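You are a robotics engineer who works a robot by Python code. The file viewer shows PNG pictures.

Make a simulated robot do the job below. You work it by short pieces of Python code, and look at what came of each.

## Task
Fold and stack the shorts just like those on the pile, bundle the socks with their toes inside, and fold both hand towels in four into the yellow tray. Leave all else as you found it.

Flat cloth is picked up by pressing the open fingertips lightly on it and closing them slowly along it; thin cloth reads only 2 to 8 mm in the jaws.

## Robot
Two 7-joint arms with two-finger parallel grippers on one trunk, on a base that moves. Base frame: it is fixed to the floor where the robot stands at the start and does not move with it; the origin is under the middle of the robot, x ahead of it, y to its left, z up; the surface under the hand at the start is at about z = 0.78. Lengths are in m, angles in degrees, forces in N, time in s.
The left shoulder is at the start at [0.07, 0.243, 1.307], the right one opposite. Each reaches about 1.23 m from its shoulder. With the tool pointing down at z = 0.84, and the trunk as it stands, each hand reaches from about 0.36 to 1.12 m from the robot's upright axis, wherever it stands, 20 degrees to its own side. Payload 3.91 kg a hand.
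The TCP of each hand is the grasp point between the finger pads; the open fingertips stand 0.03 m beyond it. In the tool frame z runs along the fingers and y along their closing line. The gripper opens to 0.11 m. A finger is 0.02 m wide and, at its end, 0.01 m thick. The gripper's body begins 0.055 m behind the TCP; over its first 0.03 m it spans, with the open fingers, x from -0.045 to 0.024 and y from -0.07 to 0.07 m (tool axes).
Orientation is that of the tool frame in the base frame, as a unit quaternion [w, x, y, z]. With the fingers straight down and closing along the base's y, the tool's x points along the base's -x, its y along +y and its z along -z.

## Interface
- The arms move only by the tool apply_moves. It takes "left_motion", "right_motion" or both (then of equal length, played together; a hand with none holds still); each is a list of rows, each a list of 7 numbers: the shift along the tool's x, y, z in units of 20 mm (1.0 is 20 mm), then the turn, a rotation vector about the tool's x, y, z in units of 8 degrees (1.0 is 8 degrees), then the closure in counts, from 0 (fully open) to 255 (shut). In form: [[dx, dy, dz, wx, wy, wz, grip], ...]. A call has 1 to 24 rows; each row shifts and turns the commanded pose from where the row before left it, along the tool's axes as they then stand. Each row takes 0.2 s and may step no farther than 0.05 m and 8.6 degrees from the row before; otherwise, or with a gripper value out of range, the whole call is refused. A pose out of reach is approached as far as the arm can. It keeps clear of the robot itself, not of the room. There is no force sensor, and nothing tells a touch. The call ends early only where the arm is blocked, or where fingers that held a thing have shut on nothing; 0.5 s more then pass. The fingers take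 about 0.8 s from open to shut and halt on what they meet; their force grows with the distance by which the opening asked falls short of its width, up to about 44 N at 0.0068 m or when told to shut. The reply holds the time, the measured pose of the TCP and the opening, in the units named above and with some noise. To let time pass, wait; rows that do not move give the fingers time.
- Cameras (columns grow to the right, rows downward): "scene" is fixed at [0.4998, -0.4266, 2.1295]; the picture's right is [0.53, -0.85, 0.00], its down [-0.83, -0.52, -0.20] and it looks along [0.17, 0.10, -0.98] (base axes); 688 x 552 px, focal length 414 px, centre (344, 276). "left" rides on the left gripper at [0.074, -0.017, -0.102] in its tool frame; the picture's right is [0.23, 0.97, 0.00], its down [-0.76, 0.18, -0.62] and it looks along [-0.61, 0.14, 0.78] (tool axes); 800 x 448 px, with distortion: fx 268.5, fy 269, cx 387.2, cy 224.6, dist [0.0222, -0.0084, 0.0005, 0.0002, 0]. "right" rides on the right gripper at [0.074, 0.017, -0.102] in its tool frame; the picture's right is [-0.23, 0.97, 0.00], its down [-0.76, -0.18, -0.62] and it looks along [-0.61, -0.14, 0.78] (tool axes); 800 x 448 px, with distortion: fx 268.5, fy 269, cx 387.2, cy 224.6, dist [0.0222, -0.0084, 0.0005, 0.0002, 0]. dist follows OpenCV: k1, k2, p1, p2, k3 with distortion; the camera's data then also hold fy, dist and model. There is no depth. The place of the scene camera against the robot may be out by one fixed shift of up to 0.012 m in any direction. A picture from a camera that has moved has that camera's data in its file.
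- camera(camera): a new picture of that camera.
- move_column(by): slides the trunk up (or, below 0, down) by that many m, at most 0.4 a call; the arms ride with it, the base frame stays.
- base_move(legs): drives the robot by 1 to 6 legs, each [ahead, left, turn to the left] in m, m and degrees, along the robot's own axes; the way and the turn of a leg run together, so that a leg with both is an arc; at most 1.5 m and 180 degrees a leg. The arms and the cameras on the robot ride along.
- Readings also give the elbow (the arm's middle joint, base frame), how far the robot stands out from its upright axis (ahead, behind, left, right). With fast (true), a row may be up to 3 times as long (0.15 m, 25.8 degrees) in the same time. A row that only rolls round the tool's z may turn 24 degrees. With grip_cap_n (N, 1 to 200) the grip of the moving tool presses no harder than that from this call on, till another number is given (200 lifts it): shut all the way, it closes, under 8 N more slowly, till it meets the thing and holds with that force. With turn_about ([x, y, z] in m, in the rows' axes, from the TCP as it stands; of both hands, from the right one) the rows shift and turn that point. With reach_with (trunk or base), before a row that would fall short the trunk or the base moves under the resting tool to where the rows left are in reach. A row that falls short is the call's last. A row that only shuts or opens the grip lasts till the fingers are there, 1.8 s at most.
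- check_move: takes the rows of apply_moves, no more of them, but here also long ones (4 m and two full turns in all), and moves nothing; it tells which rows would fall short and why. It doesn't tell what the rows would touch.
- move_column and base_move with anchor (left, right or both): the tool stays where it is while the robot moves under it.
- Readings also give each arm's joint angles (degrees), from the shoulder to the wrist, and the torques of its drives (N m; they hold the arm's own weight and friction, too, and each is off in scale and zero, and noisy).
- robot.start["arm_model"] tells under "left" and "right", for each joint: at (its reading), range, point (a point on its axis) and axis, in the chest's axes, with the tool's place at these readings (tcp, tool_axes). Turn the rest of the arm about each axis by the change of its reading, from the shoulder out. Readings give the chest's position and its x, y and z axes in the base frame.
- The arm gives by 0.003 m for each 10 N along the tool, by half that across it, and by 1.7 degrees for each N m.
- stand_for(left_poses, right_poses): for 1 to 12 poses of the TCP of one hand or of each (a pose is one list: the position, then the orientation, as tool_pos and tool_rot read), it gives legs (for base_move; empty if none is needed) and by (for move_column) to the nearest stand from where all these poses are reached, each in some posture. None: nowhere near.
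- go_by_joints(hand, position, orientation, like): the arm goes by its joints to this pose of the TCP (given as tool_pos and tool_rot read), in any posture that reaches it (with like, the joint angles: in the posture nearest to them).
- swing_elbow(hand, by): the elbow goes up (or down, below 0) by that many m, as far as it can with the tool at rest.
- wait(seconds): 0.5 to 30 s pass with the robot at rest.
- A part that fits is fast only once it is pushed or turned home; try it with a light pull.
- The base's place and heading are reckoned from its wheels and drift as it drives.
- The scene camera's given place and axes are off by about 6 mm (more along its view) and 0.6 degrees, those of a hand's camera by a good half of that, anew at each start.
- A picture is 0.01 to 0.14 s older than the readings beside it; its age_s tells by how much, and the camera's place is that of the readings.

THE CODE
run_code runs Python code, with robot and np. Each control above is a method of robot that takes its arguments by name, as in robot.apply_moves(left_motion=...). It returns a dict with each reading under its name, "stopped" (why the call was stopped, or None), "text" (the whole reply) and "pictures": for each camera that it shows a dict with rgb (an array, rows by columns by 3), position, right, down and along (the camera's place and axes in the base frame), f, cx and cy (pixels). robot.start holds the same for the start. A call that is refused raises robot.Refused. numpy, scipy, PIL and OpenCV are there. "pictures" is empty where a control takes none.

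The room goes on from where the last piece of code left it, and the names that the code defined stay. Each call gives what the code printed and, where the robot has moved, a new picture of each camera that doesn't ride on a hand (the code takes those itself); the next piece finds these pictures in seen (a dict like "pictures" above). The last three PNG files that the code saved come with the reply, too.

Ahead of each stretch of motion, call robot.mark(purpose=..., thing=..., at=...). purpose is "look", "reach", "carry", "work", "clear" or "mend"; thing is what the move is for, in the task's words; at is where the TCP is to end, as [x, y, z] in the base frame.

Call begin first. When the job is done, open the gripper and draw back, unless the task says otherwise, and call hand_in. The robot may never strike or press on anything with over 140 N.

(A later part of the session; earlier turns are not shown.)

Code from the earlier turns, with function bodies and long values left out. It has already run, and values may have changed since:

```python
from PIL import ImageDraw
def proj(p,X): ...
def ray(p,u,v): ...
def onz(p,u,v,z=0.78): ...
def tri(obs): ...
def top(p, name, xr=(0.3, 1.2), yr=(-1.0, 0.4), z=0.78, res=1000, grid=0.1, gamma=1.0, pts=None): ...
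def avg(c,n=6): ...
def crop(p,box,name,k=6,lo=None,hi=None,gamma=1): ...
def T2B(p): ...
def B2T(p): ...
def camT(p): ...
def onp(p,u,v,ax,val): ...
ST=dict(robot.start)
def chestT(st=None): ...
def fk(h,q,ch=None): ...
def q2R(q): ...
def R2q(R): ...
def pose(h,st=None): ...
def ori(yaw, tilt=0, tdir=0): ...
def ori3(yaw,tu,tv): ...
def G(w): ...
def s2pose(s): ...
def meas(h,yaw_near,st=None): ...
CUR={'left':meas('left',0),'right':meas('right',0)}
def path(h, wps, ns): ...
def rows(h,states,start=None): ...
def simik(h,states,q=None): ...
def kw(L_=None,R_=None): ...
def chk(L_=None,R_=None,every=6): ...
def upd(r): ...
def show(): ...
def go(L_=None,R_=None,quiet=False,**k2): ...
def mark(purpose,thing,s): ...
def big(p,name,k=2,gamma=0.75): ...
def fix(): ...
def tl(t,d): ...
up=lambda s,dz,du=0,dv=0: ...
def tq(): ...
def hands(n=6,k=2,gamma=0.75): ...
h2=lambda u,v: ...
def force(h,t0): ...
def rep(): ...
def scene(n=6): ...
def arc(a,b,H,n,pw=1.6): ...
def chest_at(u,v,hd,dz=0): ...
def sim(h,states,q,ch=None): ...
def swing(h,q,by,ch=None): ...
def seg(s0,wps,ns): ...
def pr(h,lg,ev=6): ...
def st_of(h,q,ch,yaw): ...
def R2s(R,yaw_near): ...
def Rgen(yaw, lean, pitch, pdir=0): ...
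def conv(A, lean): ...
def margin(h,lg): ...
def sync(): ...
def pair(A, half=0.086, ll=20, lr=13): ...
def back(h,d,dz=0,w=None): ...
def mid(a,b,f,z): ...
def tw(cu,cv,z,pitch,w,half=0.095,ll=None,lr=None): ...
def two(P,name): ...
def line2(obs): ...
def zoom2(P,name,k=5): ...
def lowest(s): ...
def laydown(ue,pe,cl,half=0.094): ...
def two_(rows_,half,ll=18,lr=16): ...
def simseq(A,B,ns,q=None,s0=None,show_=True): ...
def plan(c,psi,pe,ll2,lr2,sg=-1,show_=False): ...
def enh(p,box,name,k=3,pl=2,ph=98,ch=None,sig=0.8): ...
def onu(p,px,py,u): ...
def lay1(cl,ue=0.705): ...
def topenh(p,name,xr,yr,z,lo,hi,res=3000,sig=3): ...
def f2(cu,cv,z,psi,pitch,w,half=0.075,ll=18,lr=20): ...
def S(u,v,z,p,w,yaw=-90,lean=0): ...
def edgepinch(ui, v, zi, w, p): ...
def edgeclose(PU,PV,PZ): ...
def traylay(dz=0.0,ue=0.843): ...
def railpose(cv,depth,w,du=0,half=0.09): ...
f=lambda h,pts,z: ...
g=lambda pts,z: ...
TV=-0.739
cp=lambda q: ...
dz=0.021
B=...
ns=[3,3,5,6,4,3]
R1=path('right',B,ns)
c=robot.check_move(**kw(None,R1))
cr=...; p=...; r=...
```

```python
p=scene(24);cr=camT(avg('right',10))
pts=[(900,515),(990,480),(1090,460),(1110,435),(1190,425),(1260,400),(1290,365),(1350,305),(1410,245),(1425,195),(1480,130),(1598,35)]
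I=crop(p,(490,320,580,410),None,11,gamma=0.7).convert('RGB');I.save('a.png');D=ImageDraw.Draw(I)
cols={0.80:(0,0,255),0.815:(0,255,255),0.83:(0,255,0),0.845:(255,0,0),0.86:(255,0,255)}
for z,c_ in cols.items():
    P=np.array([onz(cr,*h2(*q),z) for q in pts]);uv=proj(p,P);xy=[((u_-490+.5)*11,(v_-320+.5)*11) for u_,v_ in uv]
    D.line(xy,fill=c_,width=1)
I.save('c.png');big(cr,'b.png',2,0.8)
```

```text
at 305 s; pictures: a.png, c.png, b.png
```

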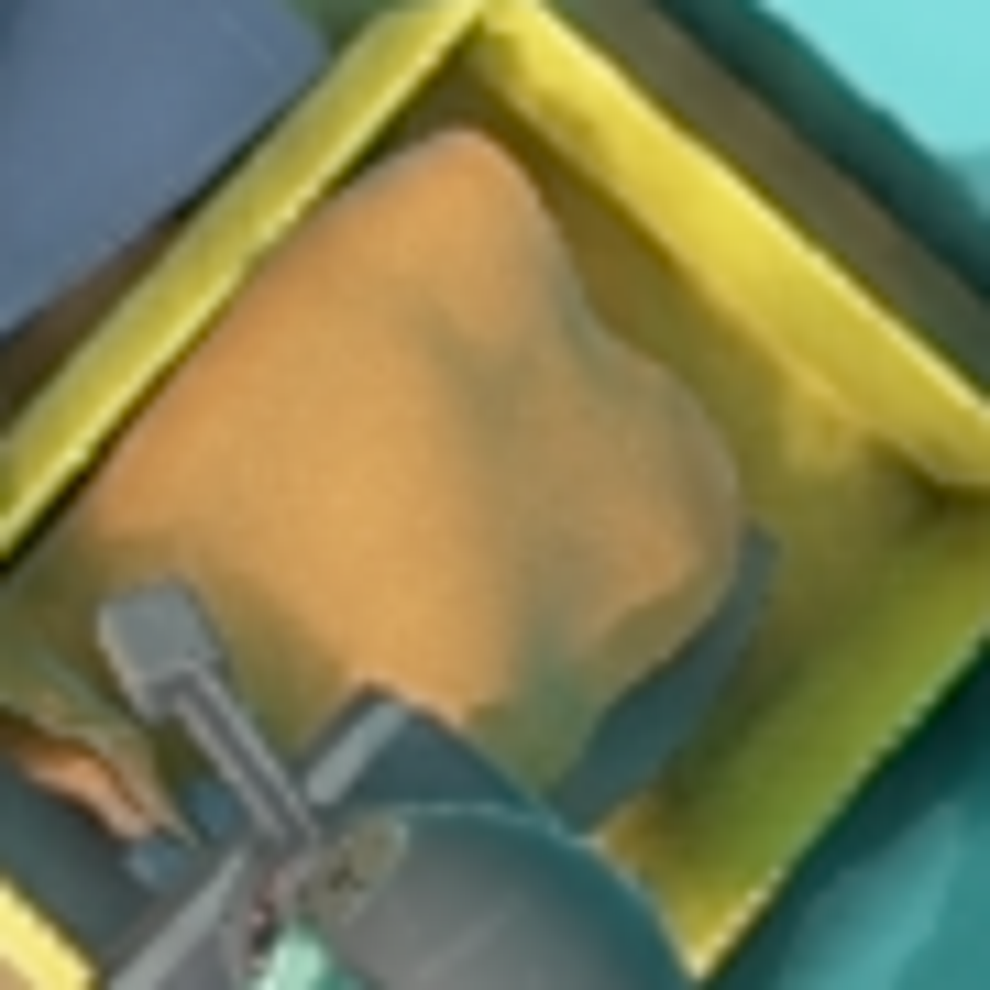

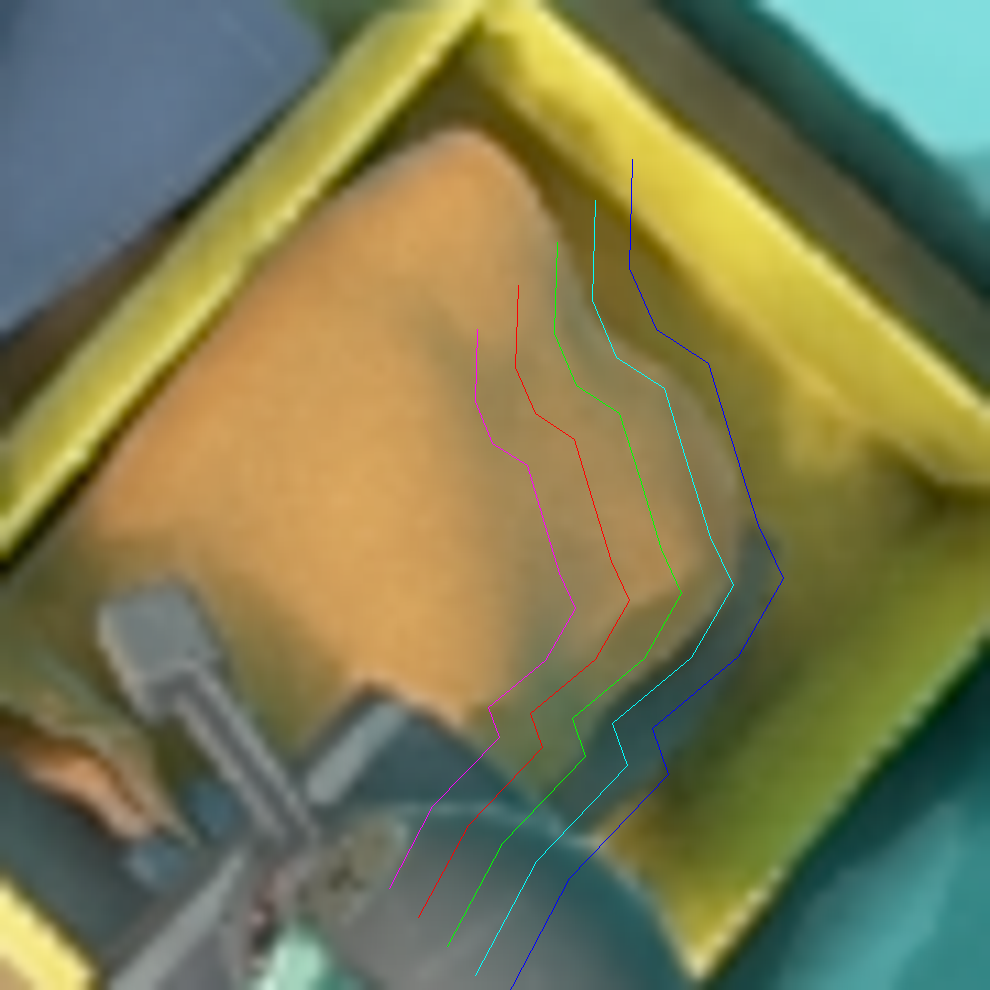

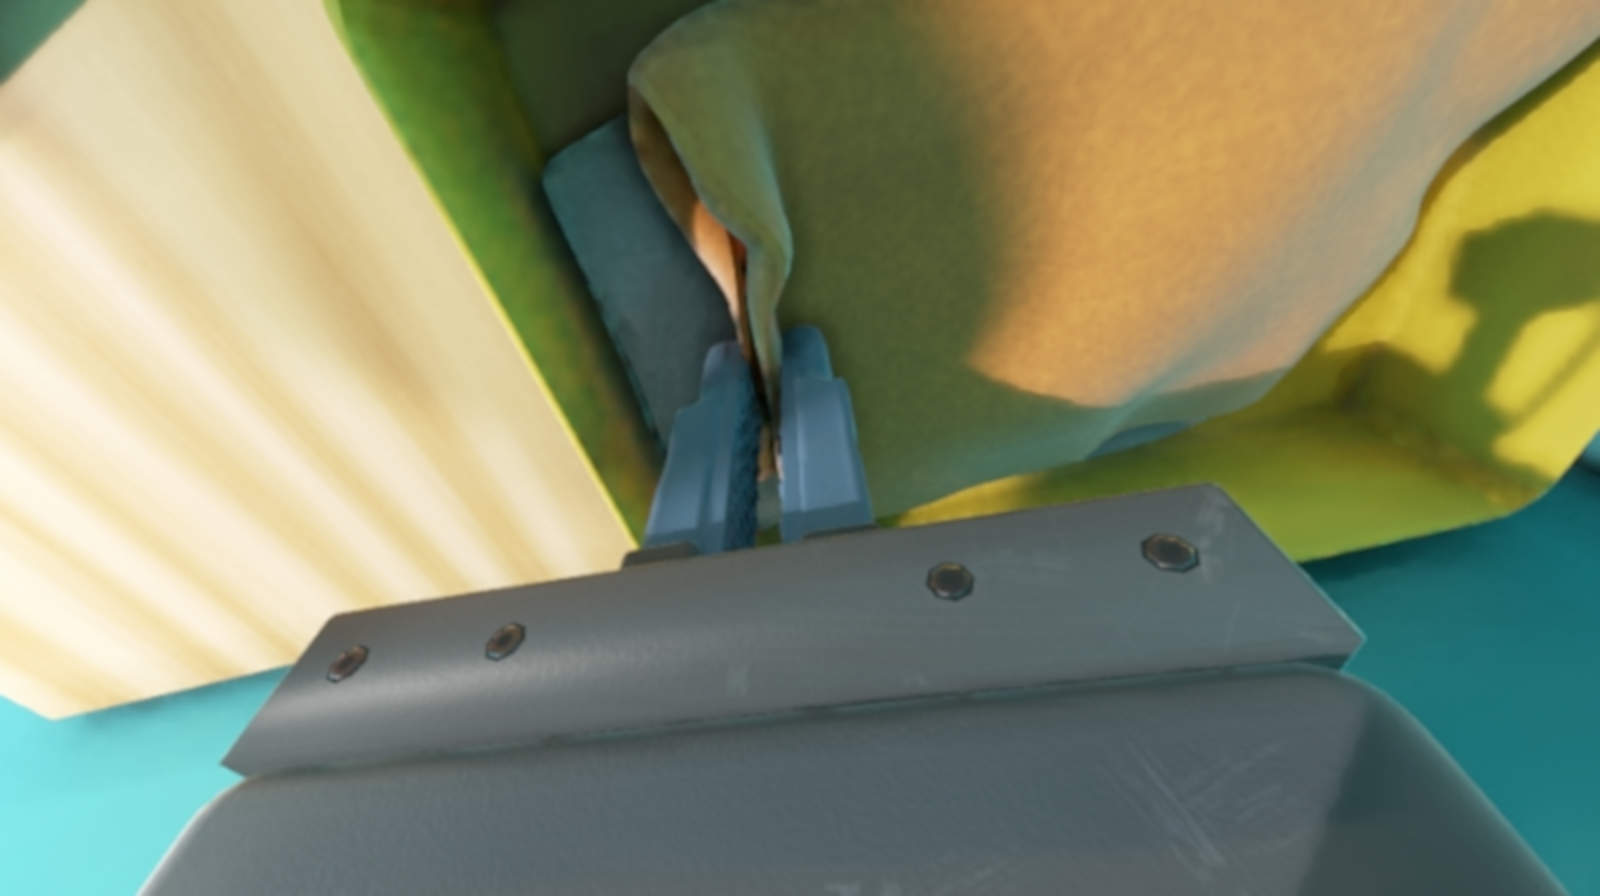

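```python
TV=-0.729
B=[S(0.875,-0.732,0.875,9,0),S(0.95,-0.73,0.97,14,0),S(1.015,TV,1.07,21,0),S(1.065,TV,1.105,28,0),S(1.095,TV,1.095,31,0)];ns=[4,5,5,4,3]
R1=path('right',B,ns)
def farthest(s):
    R=ori3(*s[3:6]);P=[s[:3]+R@np.array([x,y,z]) for x in(-0.045,0.024) for y in(-0.07,0.07) for z in(-0.085,-0.115)]+[s[:3]+R@np.array([0,y,0]) for y in(-.015,.015)]
    return max(q[0] for q in P)
print(max(farthest(s) for s in R1))
B2=[S(1.098,TV,1.01,31,0),S(1.04,TV,0.988,28,0),S(0.98,TV,0.95,23,0),S(0.92,TV,0.888,17,0),S(0.87,-0.733,0.843,12,0),S(0.843,-0.735,0.828,6,0)];ns2=[4,4,4,5,4,3]
S_=seg(CUR['right'],B+B2,ns+ns2);lg=sim('right',S_,ST['right_joint angles']);print(margin('right',lg))
c=robot.check_move(**kw(None,R1));print(c['text'])
if 'every row' in c['text']:
    mark('mend','orange hand towel: shake out the tucked corner',R1[-1])
    r=go(None,R1);cr=camT(avg('right',6));big(cr,'b.png',2,0.8);p=scene(8);crop(p,(480,280,650,450),'c.png',6,gamma=0.9)
```

```text
1.1112234746817933
margin [80. 63. 46. 31. 76. 49. 66.] elbow zmin 1.23 vmin -0.70 err 0.000 maxdq 5
every row is in reach
left tip [  0.821    0.276    1.0611  59.9021   8.1919 -12.2304   0.11  ] err mm [ 1.  -4.   1.1] elbow [0.46 0.7  1.35] q [ 103.   66. -108.  115.  -88.   67.  -66.]
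right tip [  1.094   -0.7291   1.0944 -89.7564  31.0178  -0.0822   0.0081] err mm [-1.  -0.1 -0.6] elbow [ 0.48 -0.62  1.3 ] q [  90.   44.  -92.   42.  -84.   58. -100.]
at 311 s; pictures: scene, b.png, c.png
```

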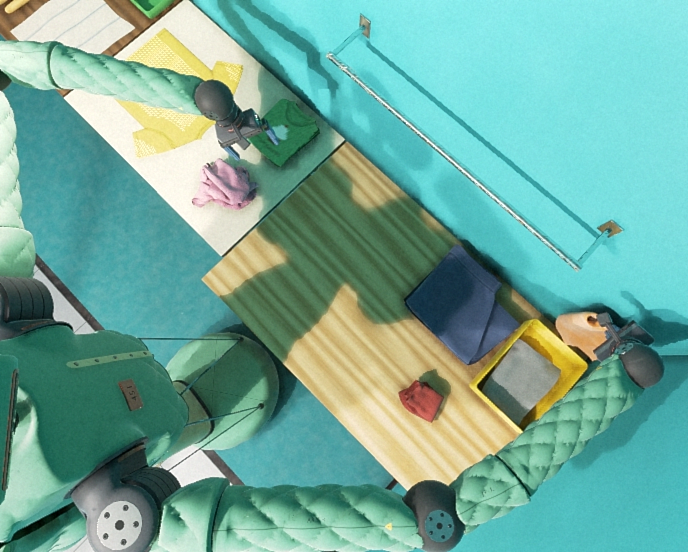

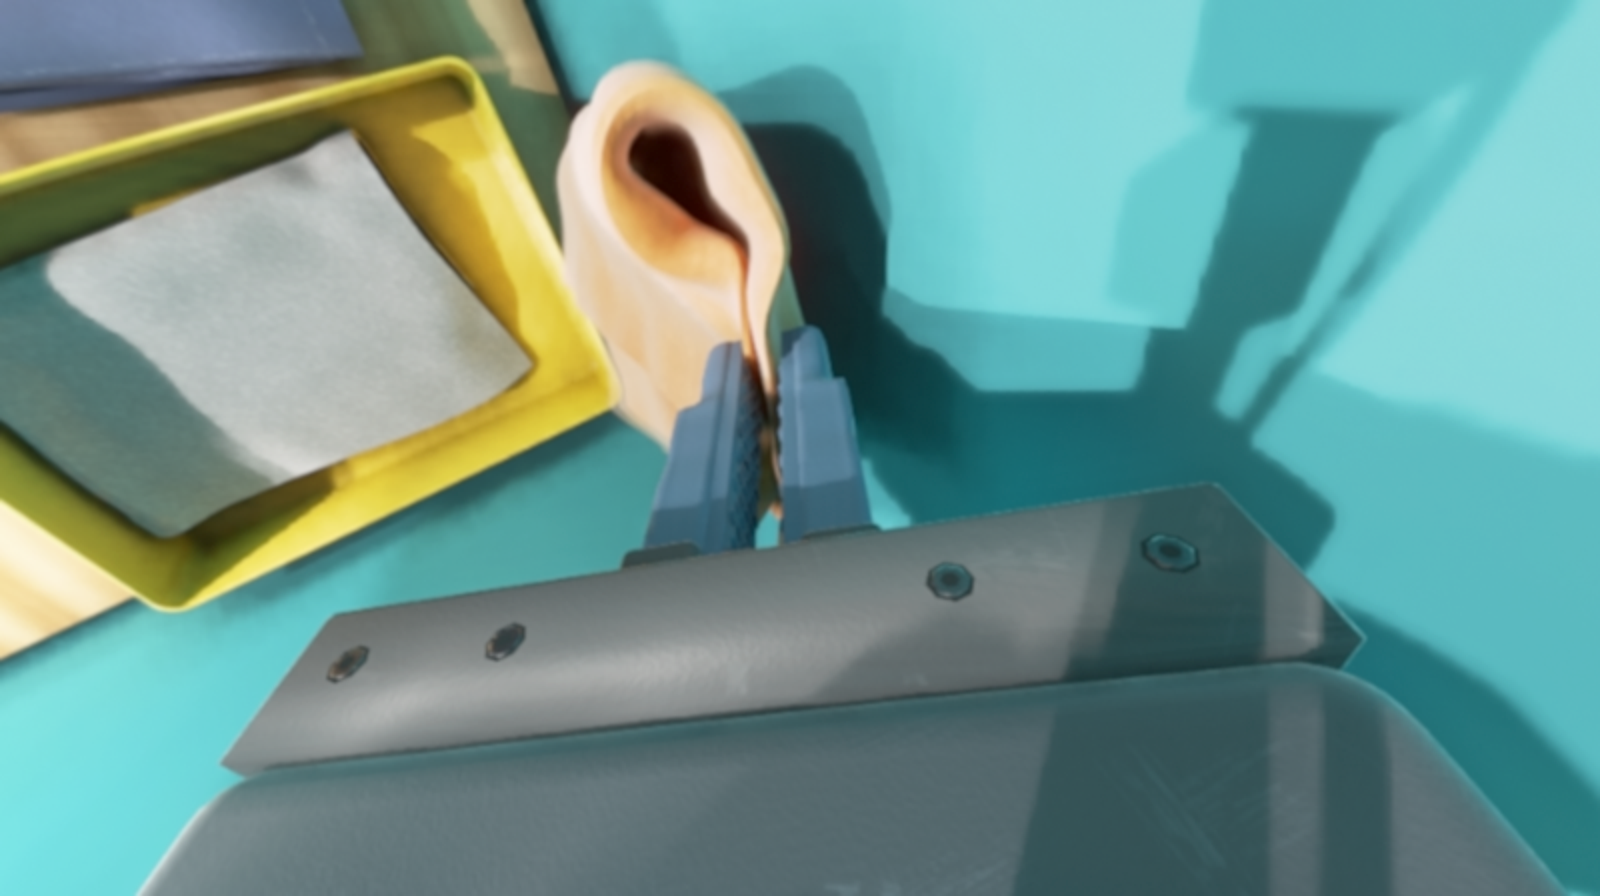

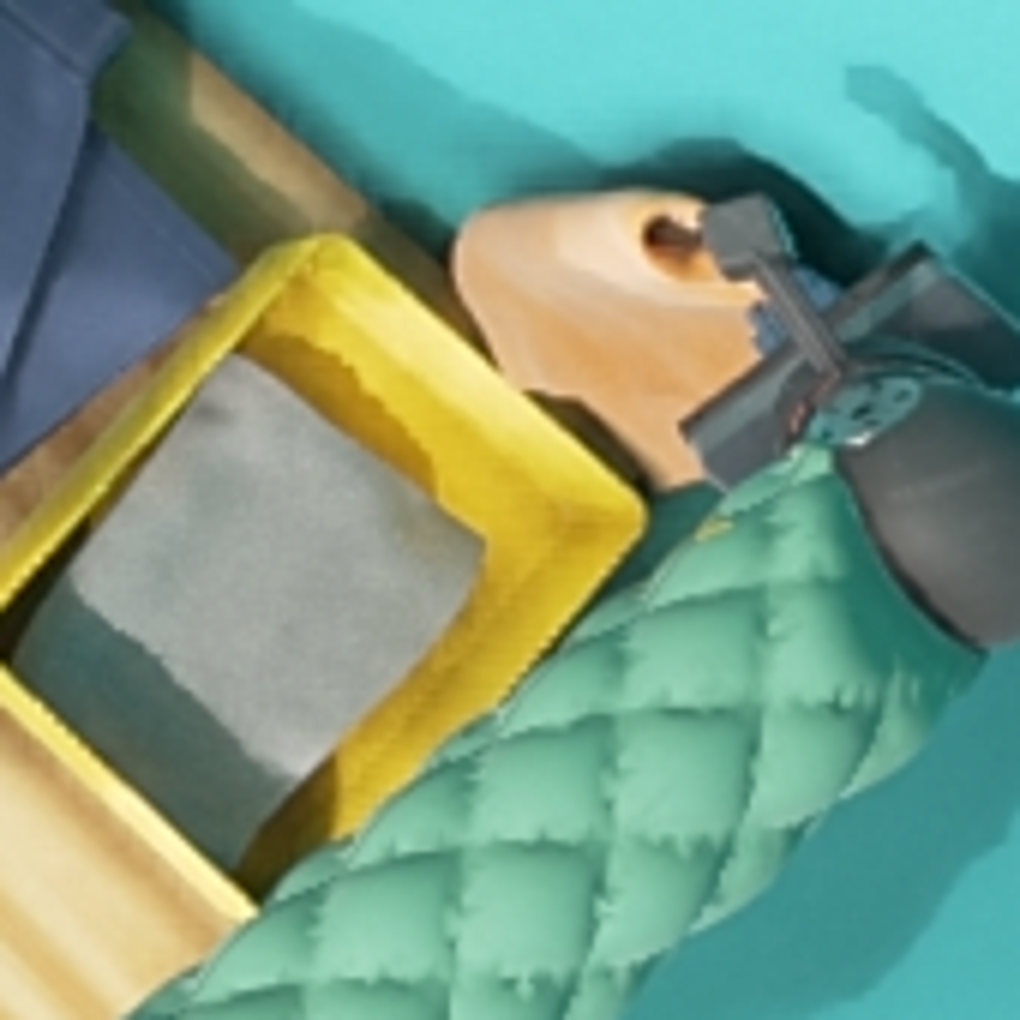

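```python
cp=lambda q:(480+q[0]/6-.4,280+q[1]/6-.4)
print(cr['position'])
print('corner',tri([(cr,*h2(607,348)),(p,*cp((520,390)))]))
print('inner corner',tri([(cr,*h2(622,408)),(p,*cp((660,490)))]))
for q in [(558,190),(565,260),(607,348),(622,408)]:
    print(q,[onz(cr,*h2(*q),z).round(3).tolist() for z in (0.88,0.90,0.92)])
print('rim',[onz(cr,*h2(*q),0.86).round(3).tolist() for q in [(478,75),(555,250),(615,385)]])
print('wall foot',[onz(cr,*h2(*q),0.781).round(3).tolist() for q in [(527,5),(560,100)]])
print('grey',[onz(cr,*h2(*q),0.80).round(3).tolist() for q in [(350,130),(440,260),(533,365),(165,538),(0,425),(0,268)]])
```

```text
[ 1.0409 -0.657   1.2182]
corner (array([ 1.0737, -0.7652,  0.892 ]), [0.019278642763715857, 0.019278642763715947])
inner corner (array([ 1.0666, -0.8119,  0.9207]), [3.612042306003872e-05, 3.612042305969379e-05])
(558, 190) [[1.091, -0.7, 0.88], [1.088, -0.697, 0.9], [1.085, -0.695, 0.92]]
(565, 260) [[1.078, -0.733, 0.88], [1.076, -0.729, 0.9], [1.074, -0.724, 0.92]]
(607, 348) [[1.078, -0.79, 0.88], [1.076, -0.783, 0.9], [1.074, -0.775, 0.92]]
(622, 408) [[1.07, -0.833, 0.88], [1.068, -0.823, 0.9], [1.067, -0.812, 0.92]]
rim [[1.081, -0.644, 0.86], [1.078, -0.731, 0.86], [1.074, -0.825, 0.86]]
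wall foot [[1.134, -0.616, 0.781], [1.131, -0.665, 0.781]]
grey [[1.012, -0.65, 0.8], [1.016, -0.725, 0.8], [1.033, -0.811, 0.8], [0.793, -0.817, 0.8], [0.788, -0.726, 0.8], [0.844, -0.663, 0.8]]
at 311 s; pictures: none, as the robot has not moved
```

```python
TV=-0.727
B=[S(1.108,TV,1.088,40,0),S(1.11,TV,1.05,42,0),S(1.108,TV,1.012,42,0)];ns=[4,3,3]
R1=path('right',B,ns);print(max(farthest(s) for s in R1))
c=robot.check_move(**kw(None,R1));print(c['text'])
if 'every row' in c['text']:
    mark('mend','orange hand towel: trail its end over the far rim',R1[-1])
    r=go(None,R1);cr=camT(avg('right',6));big(cr,'b.png',2,0.8);p=scene(8);crop(p,(480,280,650,450),'c.png',6,gamma=0.9)
```

```text
1.121147172382161
every row is in reach
left tip [  0.8212   0.276    1.0609  59.9021   8.1919 -12.2304   0.11  ] err mm [ 1.2 -4.   0.9] elbow [0.46 0.7  1.35] q [ 103.   66. -108.  115.  -88.   67.  -66.]
right tip [  1.1074  -0.727    1.0127 -89.8679  41.6965   0.2573   0.0081] err mm [-0.6  0.   0.7] elbow [ 0.46 -0.63  1.25] q [  82.   46.  -88.   45.  -84.   41. -101.]
at 315 s; pictures: scene, b.png, c.png
```

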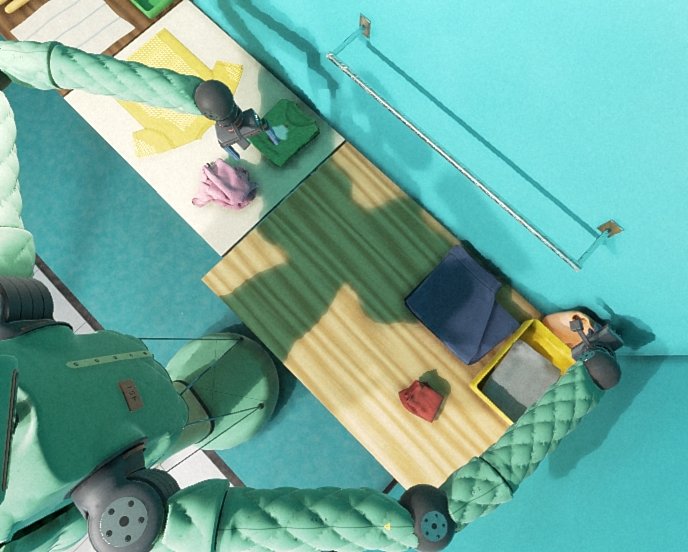

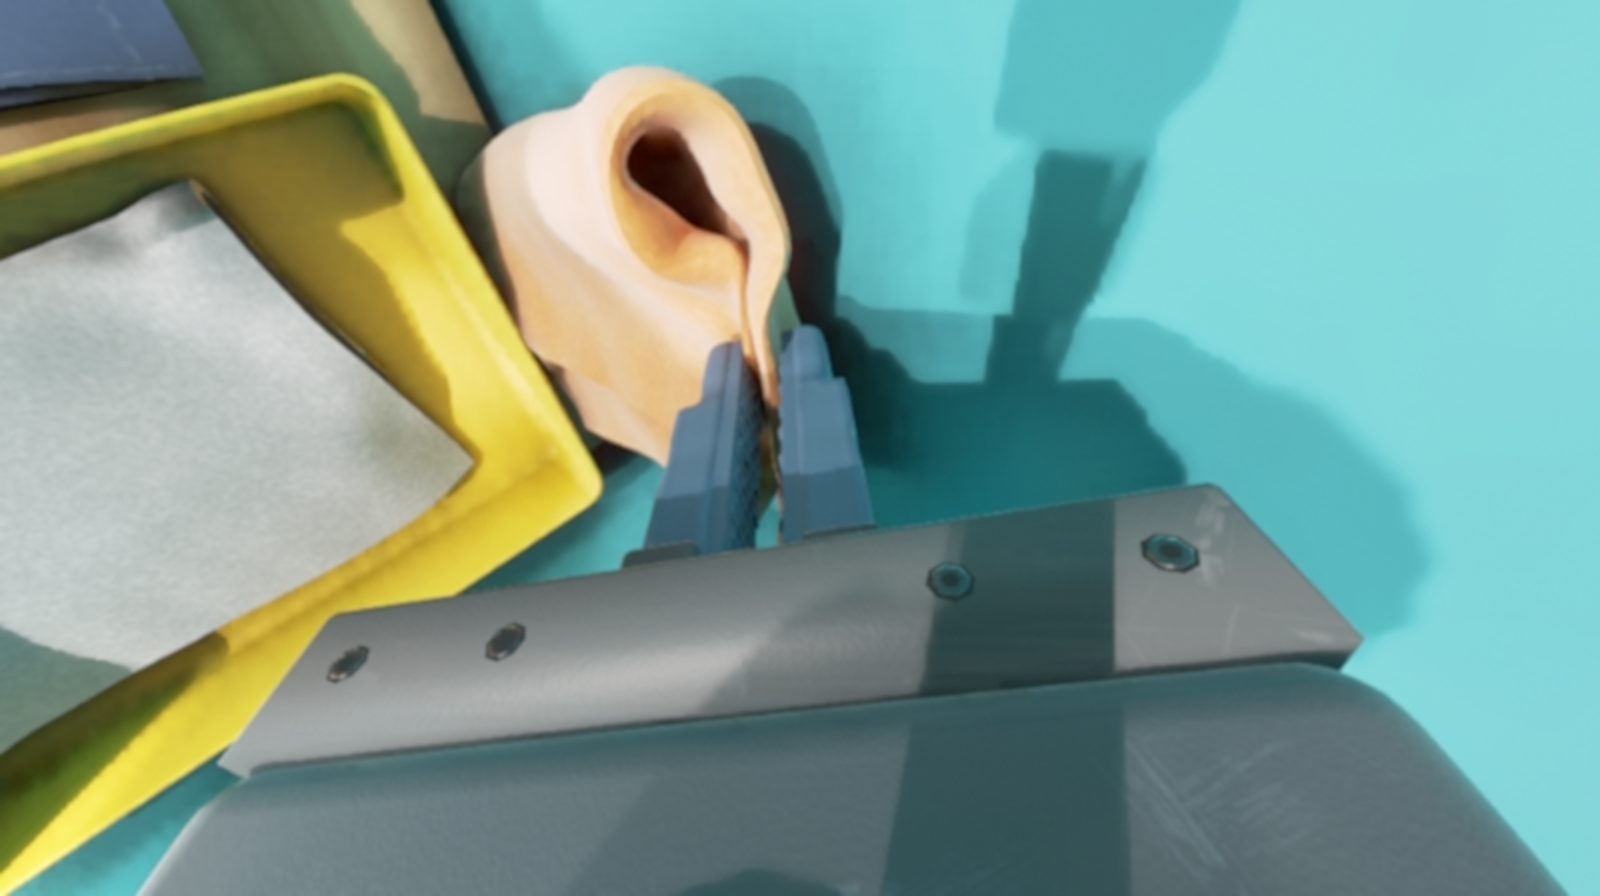

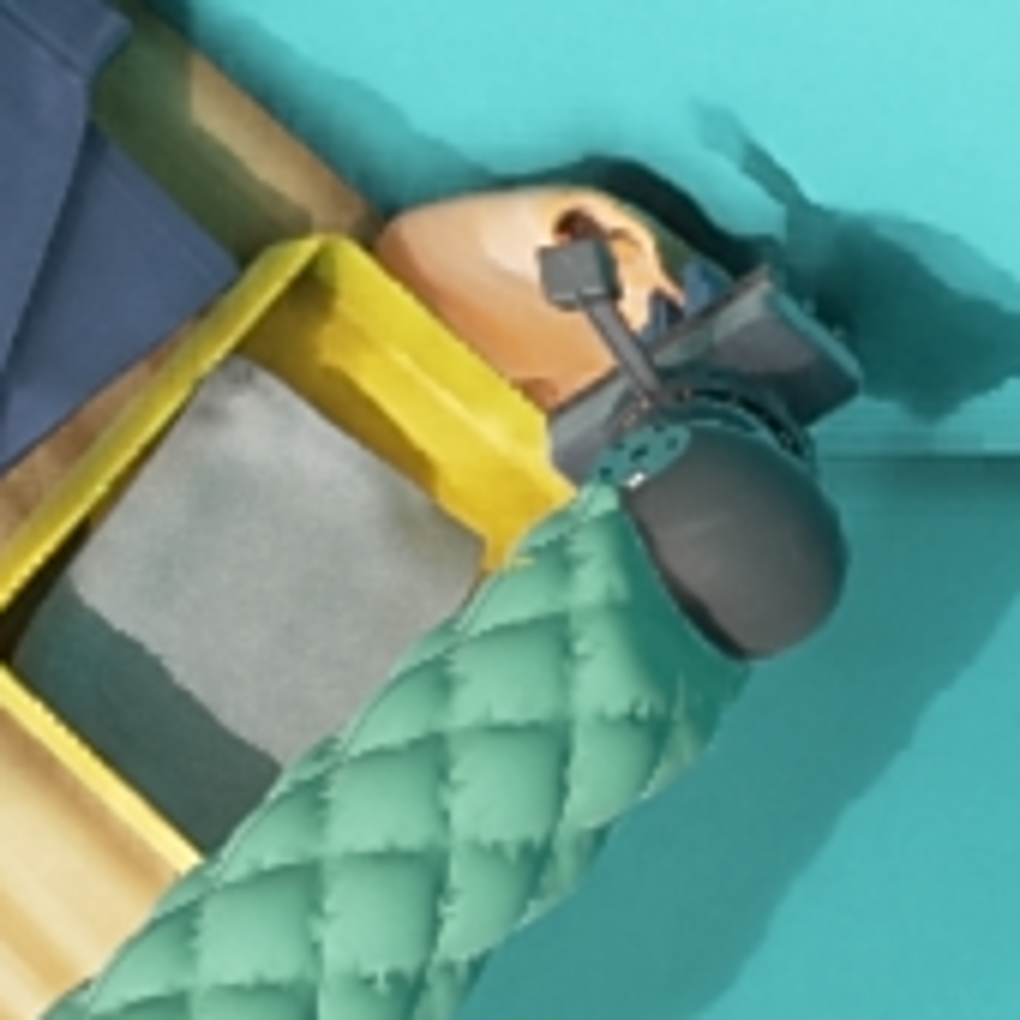

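```python
B=[S(1.045,TV,1.003,42,0),S(0.988,TV,0.972,41,0),S(0.944,-0.729,0.923,38,0),S(0.908,-0.731,0.875,33,0),S(0.872,-0.734,0.843,23,0),S(0.842,-0.736,0.828,10,0)];ns=[4,4,4,4,4,4]
R1=path('right',B,ns)
c=robot.check_move(**kw(None,R1));print(c['text'])
if 'every row' in c['text']:
    mark('carry','folded orange hand towel into the yellow tray',R1[-1])
    r=go(None,R1);cr=camT(avg('right',8));big(cr,'b.png',2,0.8);p=scene(16);top(p,'c.png',(0.78,1.11),(-0.87,-0.62),0.825,3000,0.02,0.7)
```

```text
every row is in reach
left tip [  0.8215   0.2753   1.0609  59.9021   8.1919 -12.2304   0.11  ] err mm [ 1.5 -4.7  0.9] elbow [0.46 0.7  1.35] q [ 103.   65. -108.  114.  -88.   66.  -66.]
right tip [  0.8405  -0.7361   0.8291 -89.9415   9.7846   0.0715   0.0081] err mm [-1.5 -0.1  1.1] elbow [ 0.33 -0.71  1.24] q [  78.   62. -101.   70.  -88.   58.  -88.]
at 320 s; pictures: scene, b.png, c.png
```

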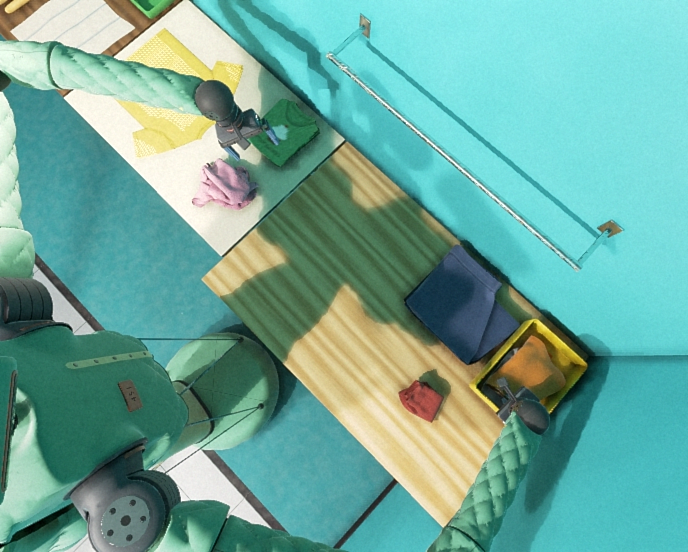

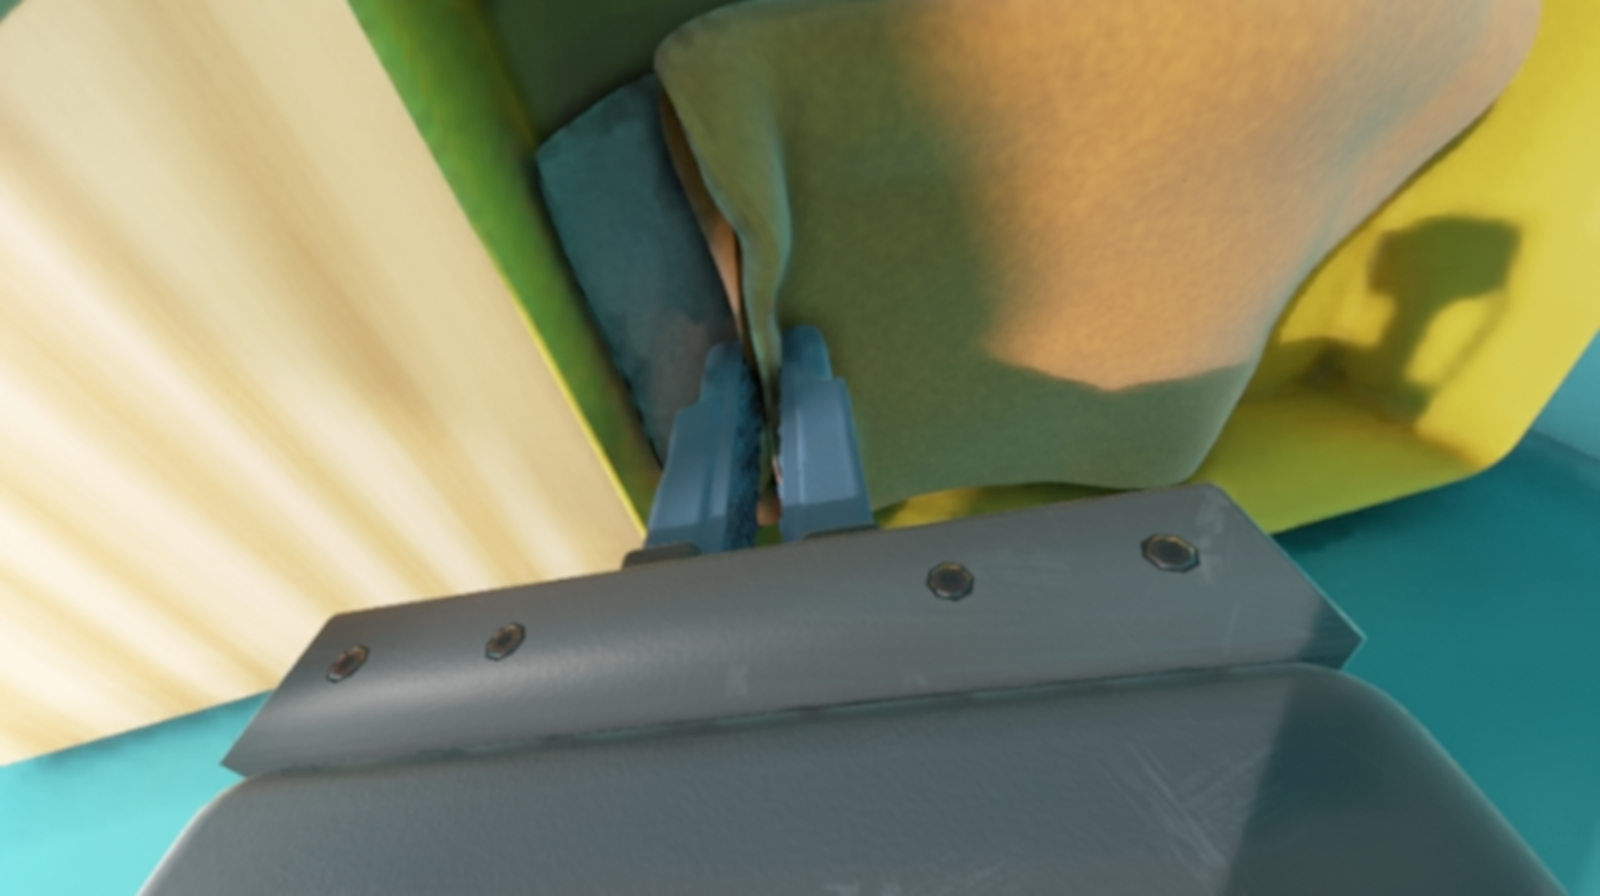

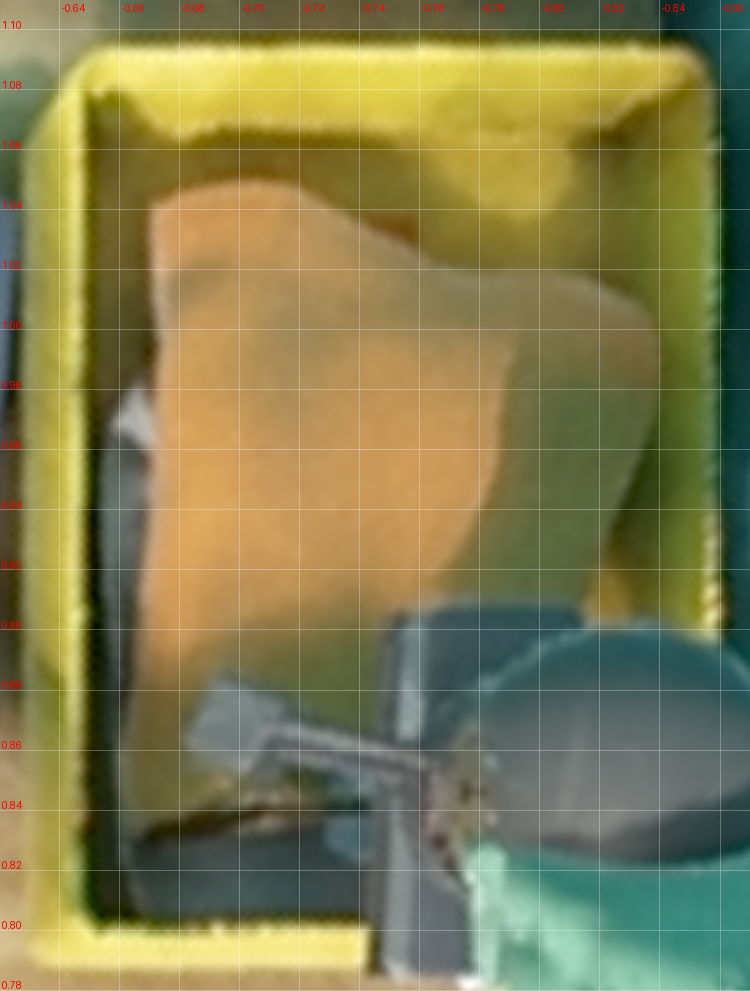

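```python
p=scene(24);cr=camT(avg('right',10))
pts=[(880,510),(950,488),(1050,483),(1150,488),(1195,472),(1245,390),(1280,320),(1330,250),(1420,170),(1500,95),(1540,20)]
def overlay(pts,box=(490,320,580,410),k=11):
    I=crop(p,box,None,k,gamma=0.7).convert('RGB');I.save('a.png');D=ImageDraw.Draw(I)
    for z,c_ in cols.items():
        P=np.array([onz(cr,*h2(*q),z) for q in pts]);uv=proj(p,P);xy=[((u_-box[0]+.5)*k,(v_-box[1]+.5)*k) for u_,v_ in uv]
        D.line(xy,fill=c_,width=1)
    I.save('c.png')
overlay(pts)
for z in (0.80,0.81,0.82): print('grey near',z,[onz(cr,*h2(*q),z).round(3)[:2].tolist() for q in [(538,152),(600,100),(655,70),(570,270),(660,460)]])
```

```text
grey near 0.8 [[0.798, -0.675], [0.817, -0.668], [0.832, -0.666], [0.792, -0.704], [0.792, -0.777]]
grey near 0.81 [[0.8, -0.674], [0.818, -0.668], [0.832, -0.666], [0.795, -0.702], [0.794, -0.77]]
grey near 0.82 [[0.802, -0.674], [0.819, -0.668], [0.832, -0.665], [0.797, -0.699], [0.797, -0.763]]
at 320 s; pictures: a.png, c.png
```

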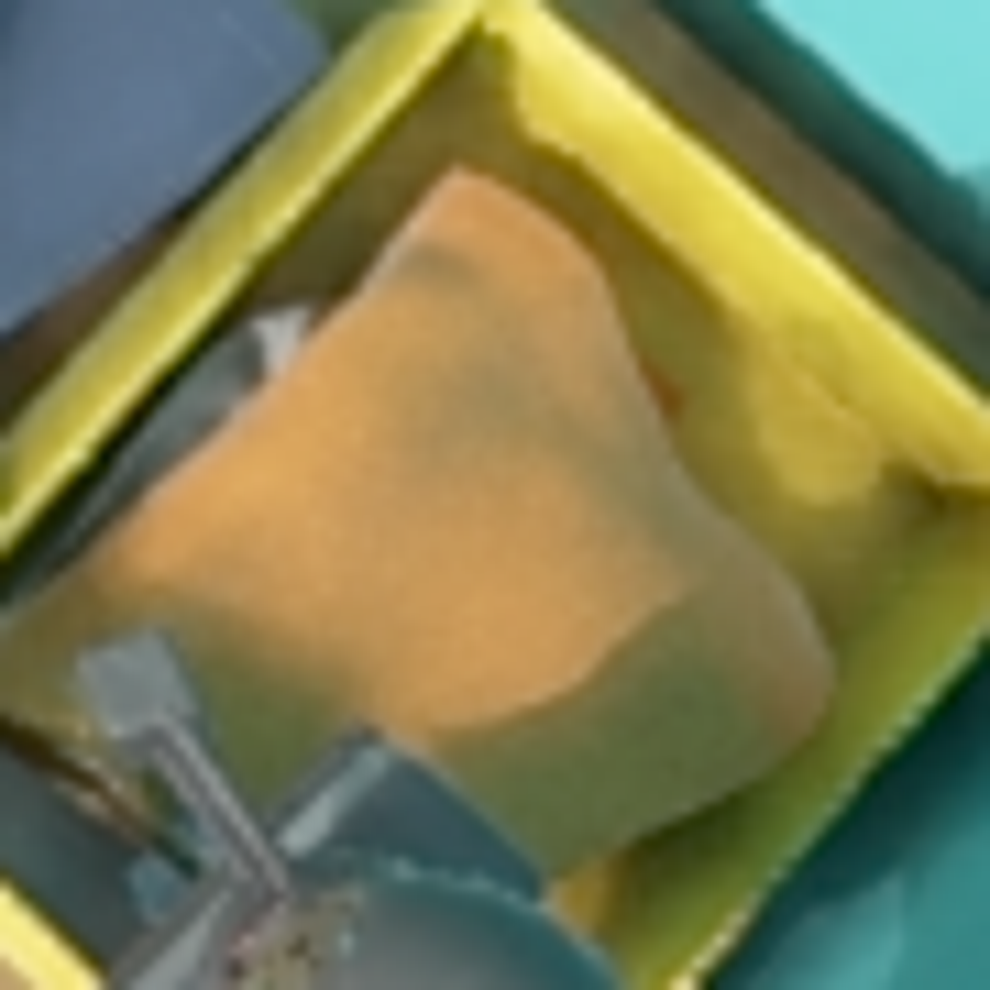

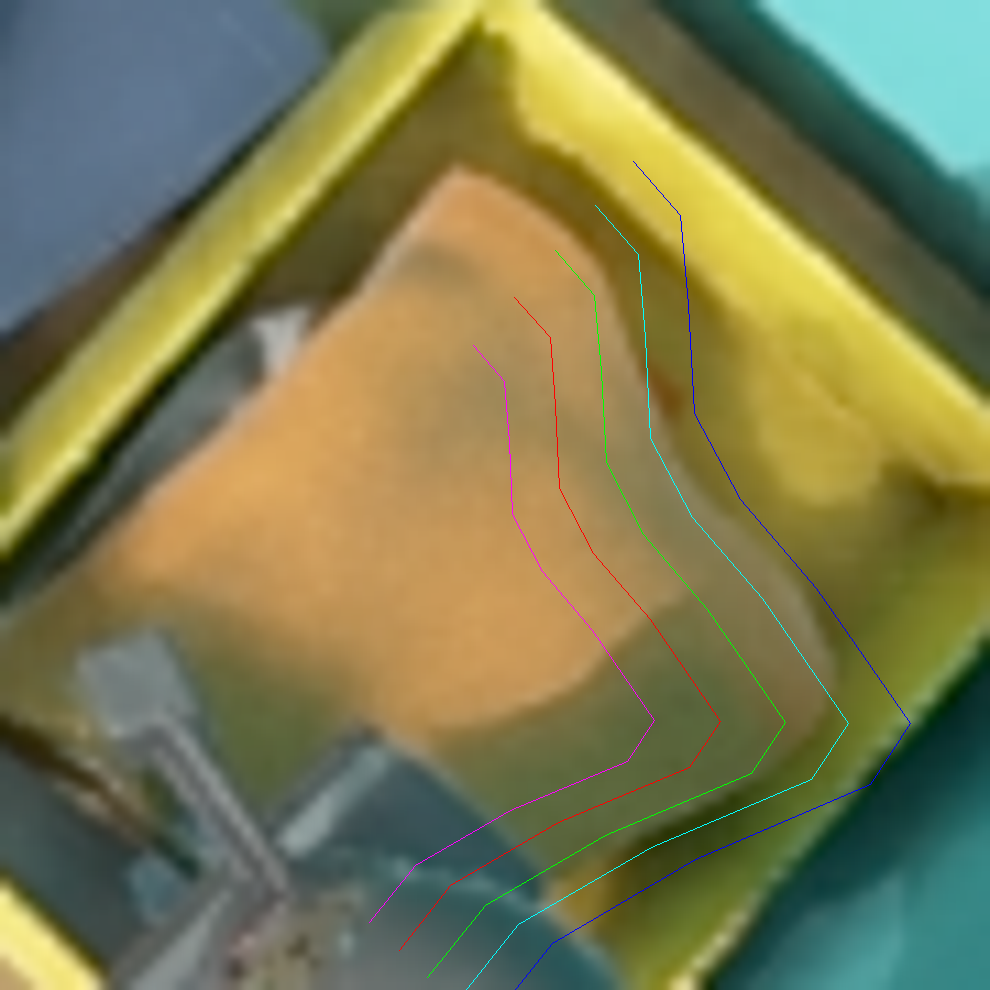

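```python
cp=lambda q:(490+q[0]/11-.5,320+q[1]/11-.5)
for a_,b_ in [((1115,388),(580,685)),((990,352),(410,728)),((1245,365),(682,595))]:
    X,e=tri([(cr,*h2(*a_)),(p,*cp(b_))]);print(X.round(3),np.round(e,4))
overlay([(900,10),(960,120),(975,200),(1000,300),(990,352),(1050,378),(1115,388),(1180,378),(1245,365)])
```

```text
[ 0.956 -0.789  0.818] [0.0008 0.0008]
[ 0.917 -0.767  0.806] [0.0014 0.0014]
[ 0.994 -0.789  0.827] [0.0012 0.0012]
at 320 s; pictures: a.png, c.png
```

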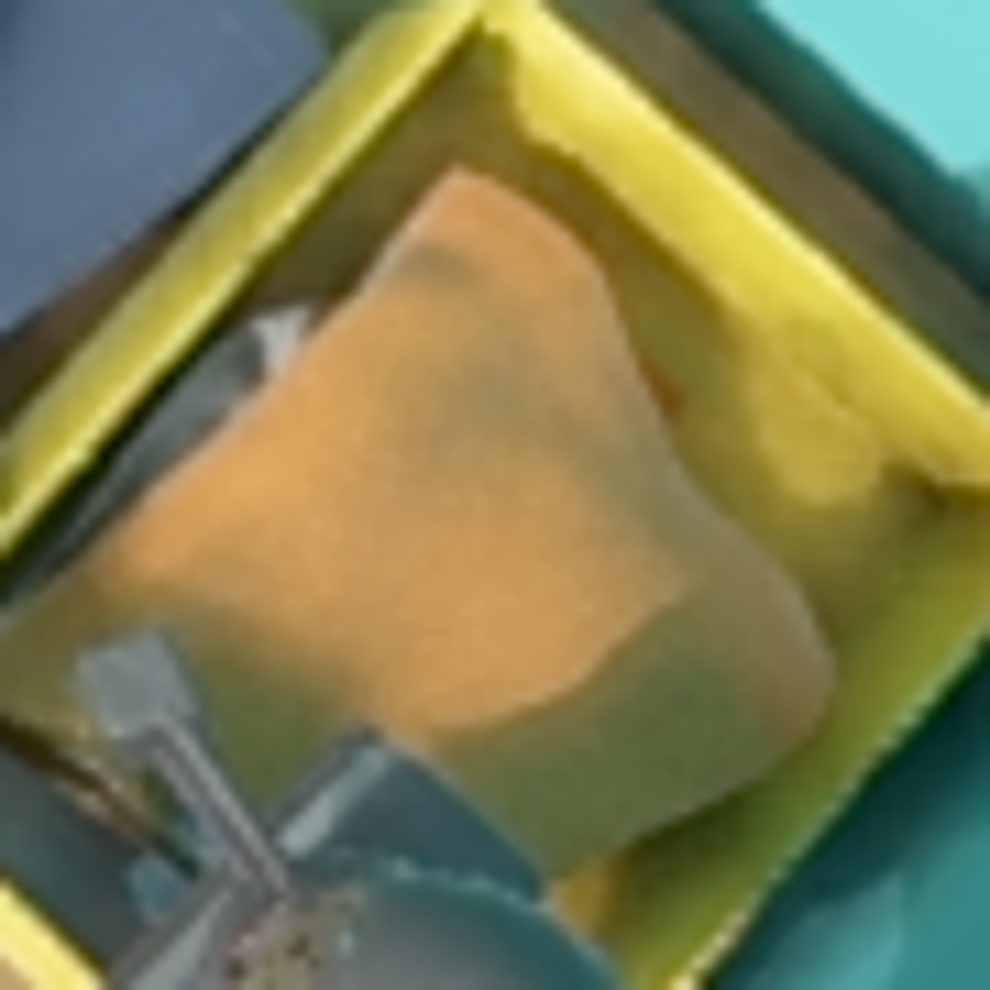

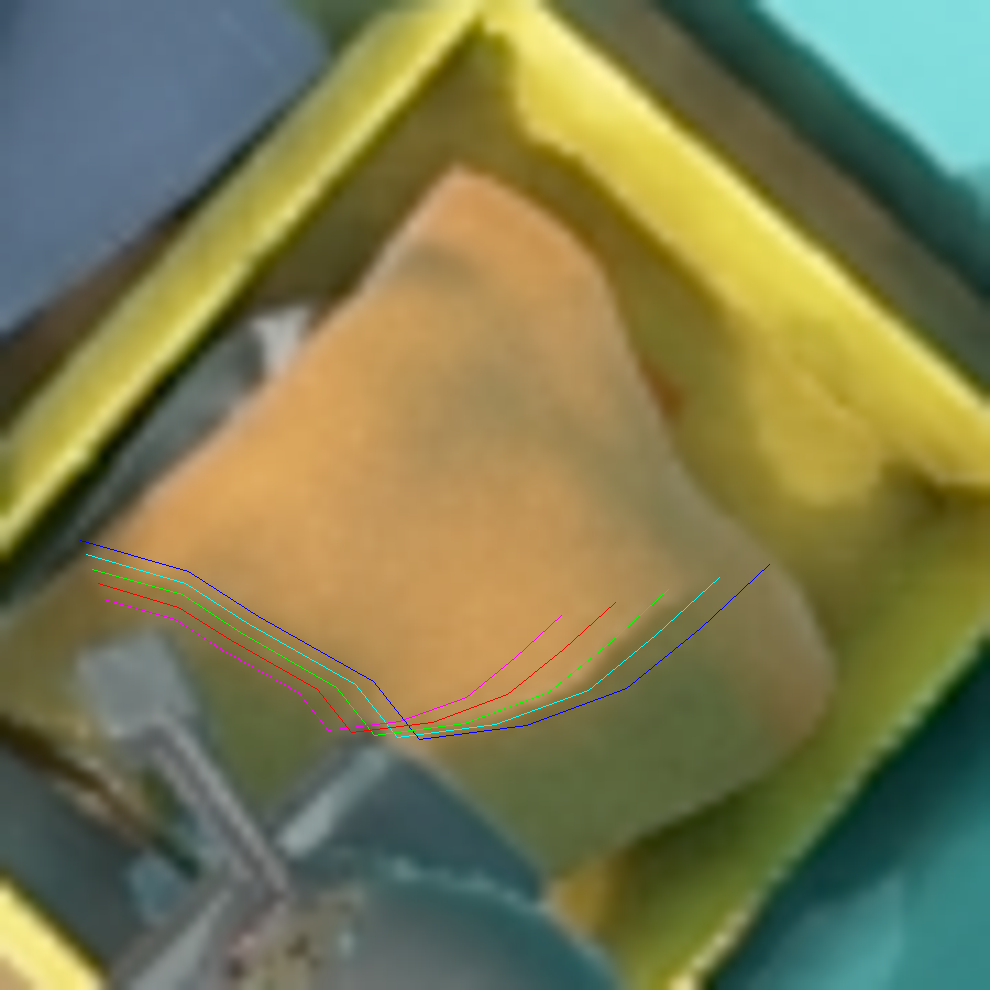

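```python
B=[S(0.838,-0.736,0.824,2,0.018),S(0.832,-0.736,0.823,-8,0.028),S(0.836,-0.736,0.86,-8,0.03),S(0.90,-0.70,0.96,4,0.03)];ns=[2,3,3,7]
R1=path('right',B,ns)
c=robot.check_move(**kw(None,R1));print(c['text'])
if 'every row' in c['text']:
    mark('clear','orange hand towel in the yellow tray',R1[-1])
    r=go(None,R1);cr=camT(avg('right',8));big(cr,'b.png',2,0.8);p=scene(12);crop(p,(460,300,620,460),'c.png',6,gamma=0.8)
```

```text
every row is in reach
left tip [  0.8212   0.2759   1.0609  59.9021   8.1919 -12.2304   0.11  ] err mm [ 1.2 -4.1  0.9] elbow [0.46 0.7  1.35] q [ 103.   65. -108.  114.  -88.   67.  -66.]
right tip [  0.898   -0.7006   0.9618 -89.818    3.9014   0.0972   0.0288] err mm [-2.  -0.6  1.8] elbow [ 0.38 -0.69  1.29] q [  88.   57. -100.   67.  -86.   74.  -87.]
at 323 s; pictures: scene, b.png, c.png
```

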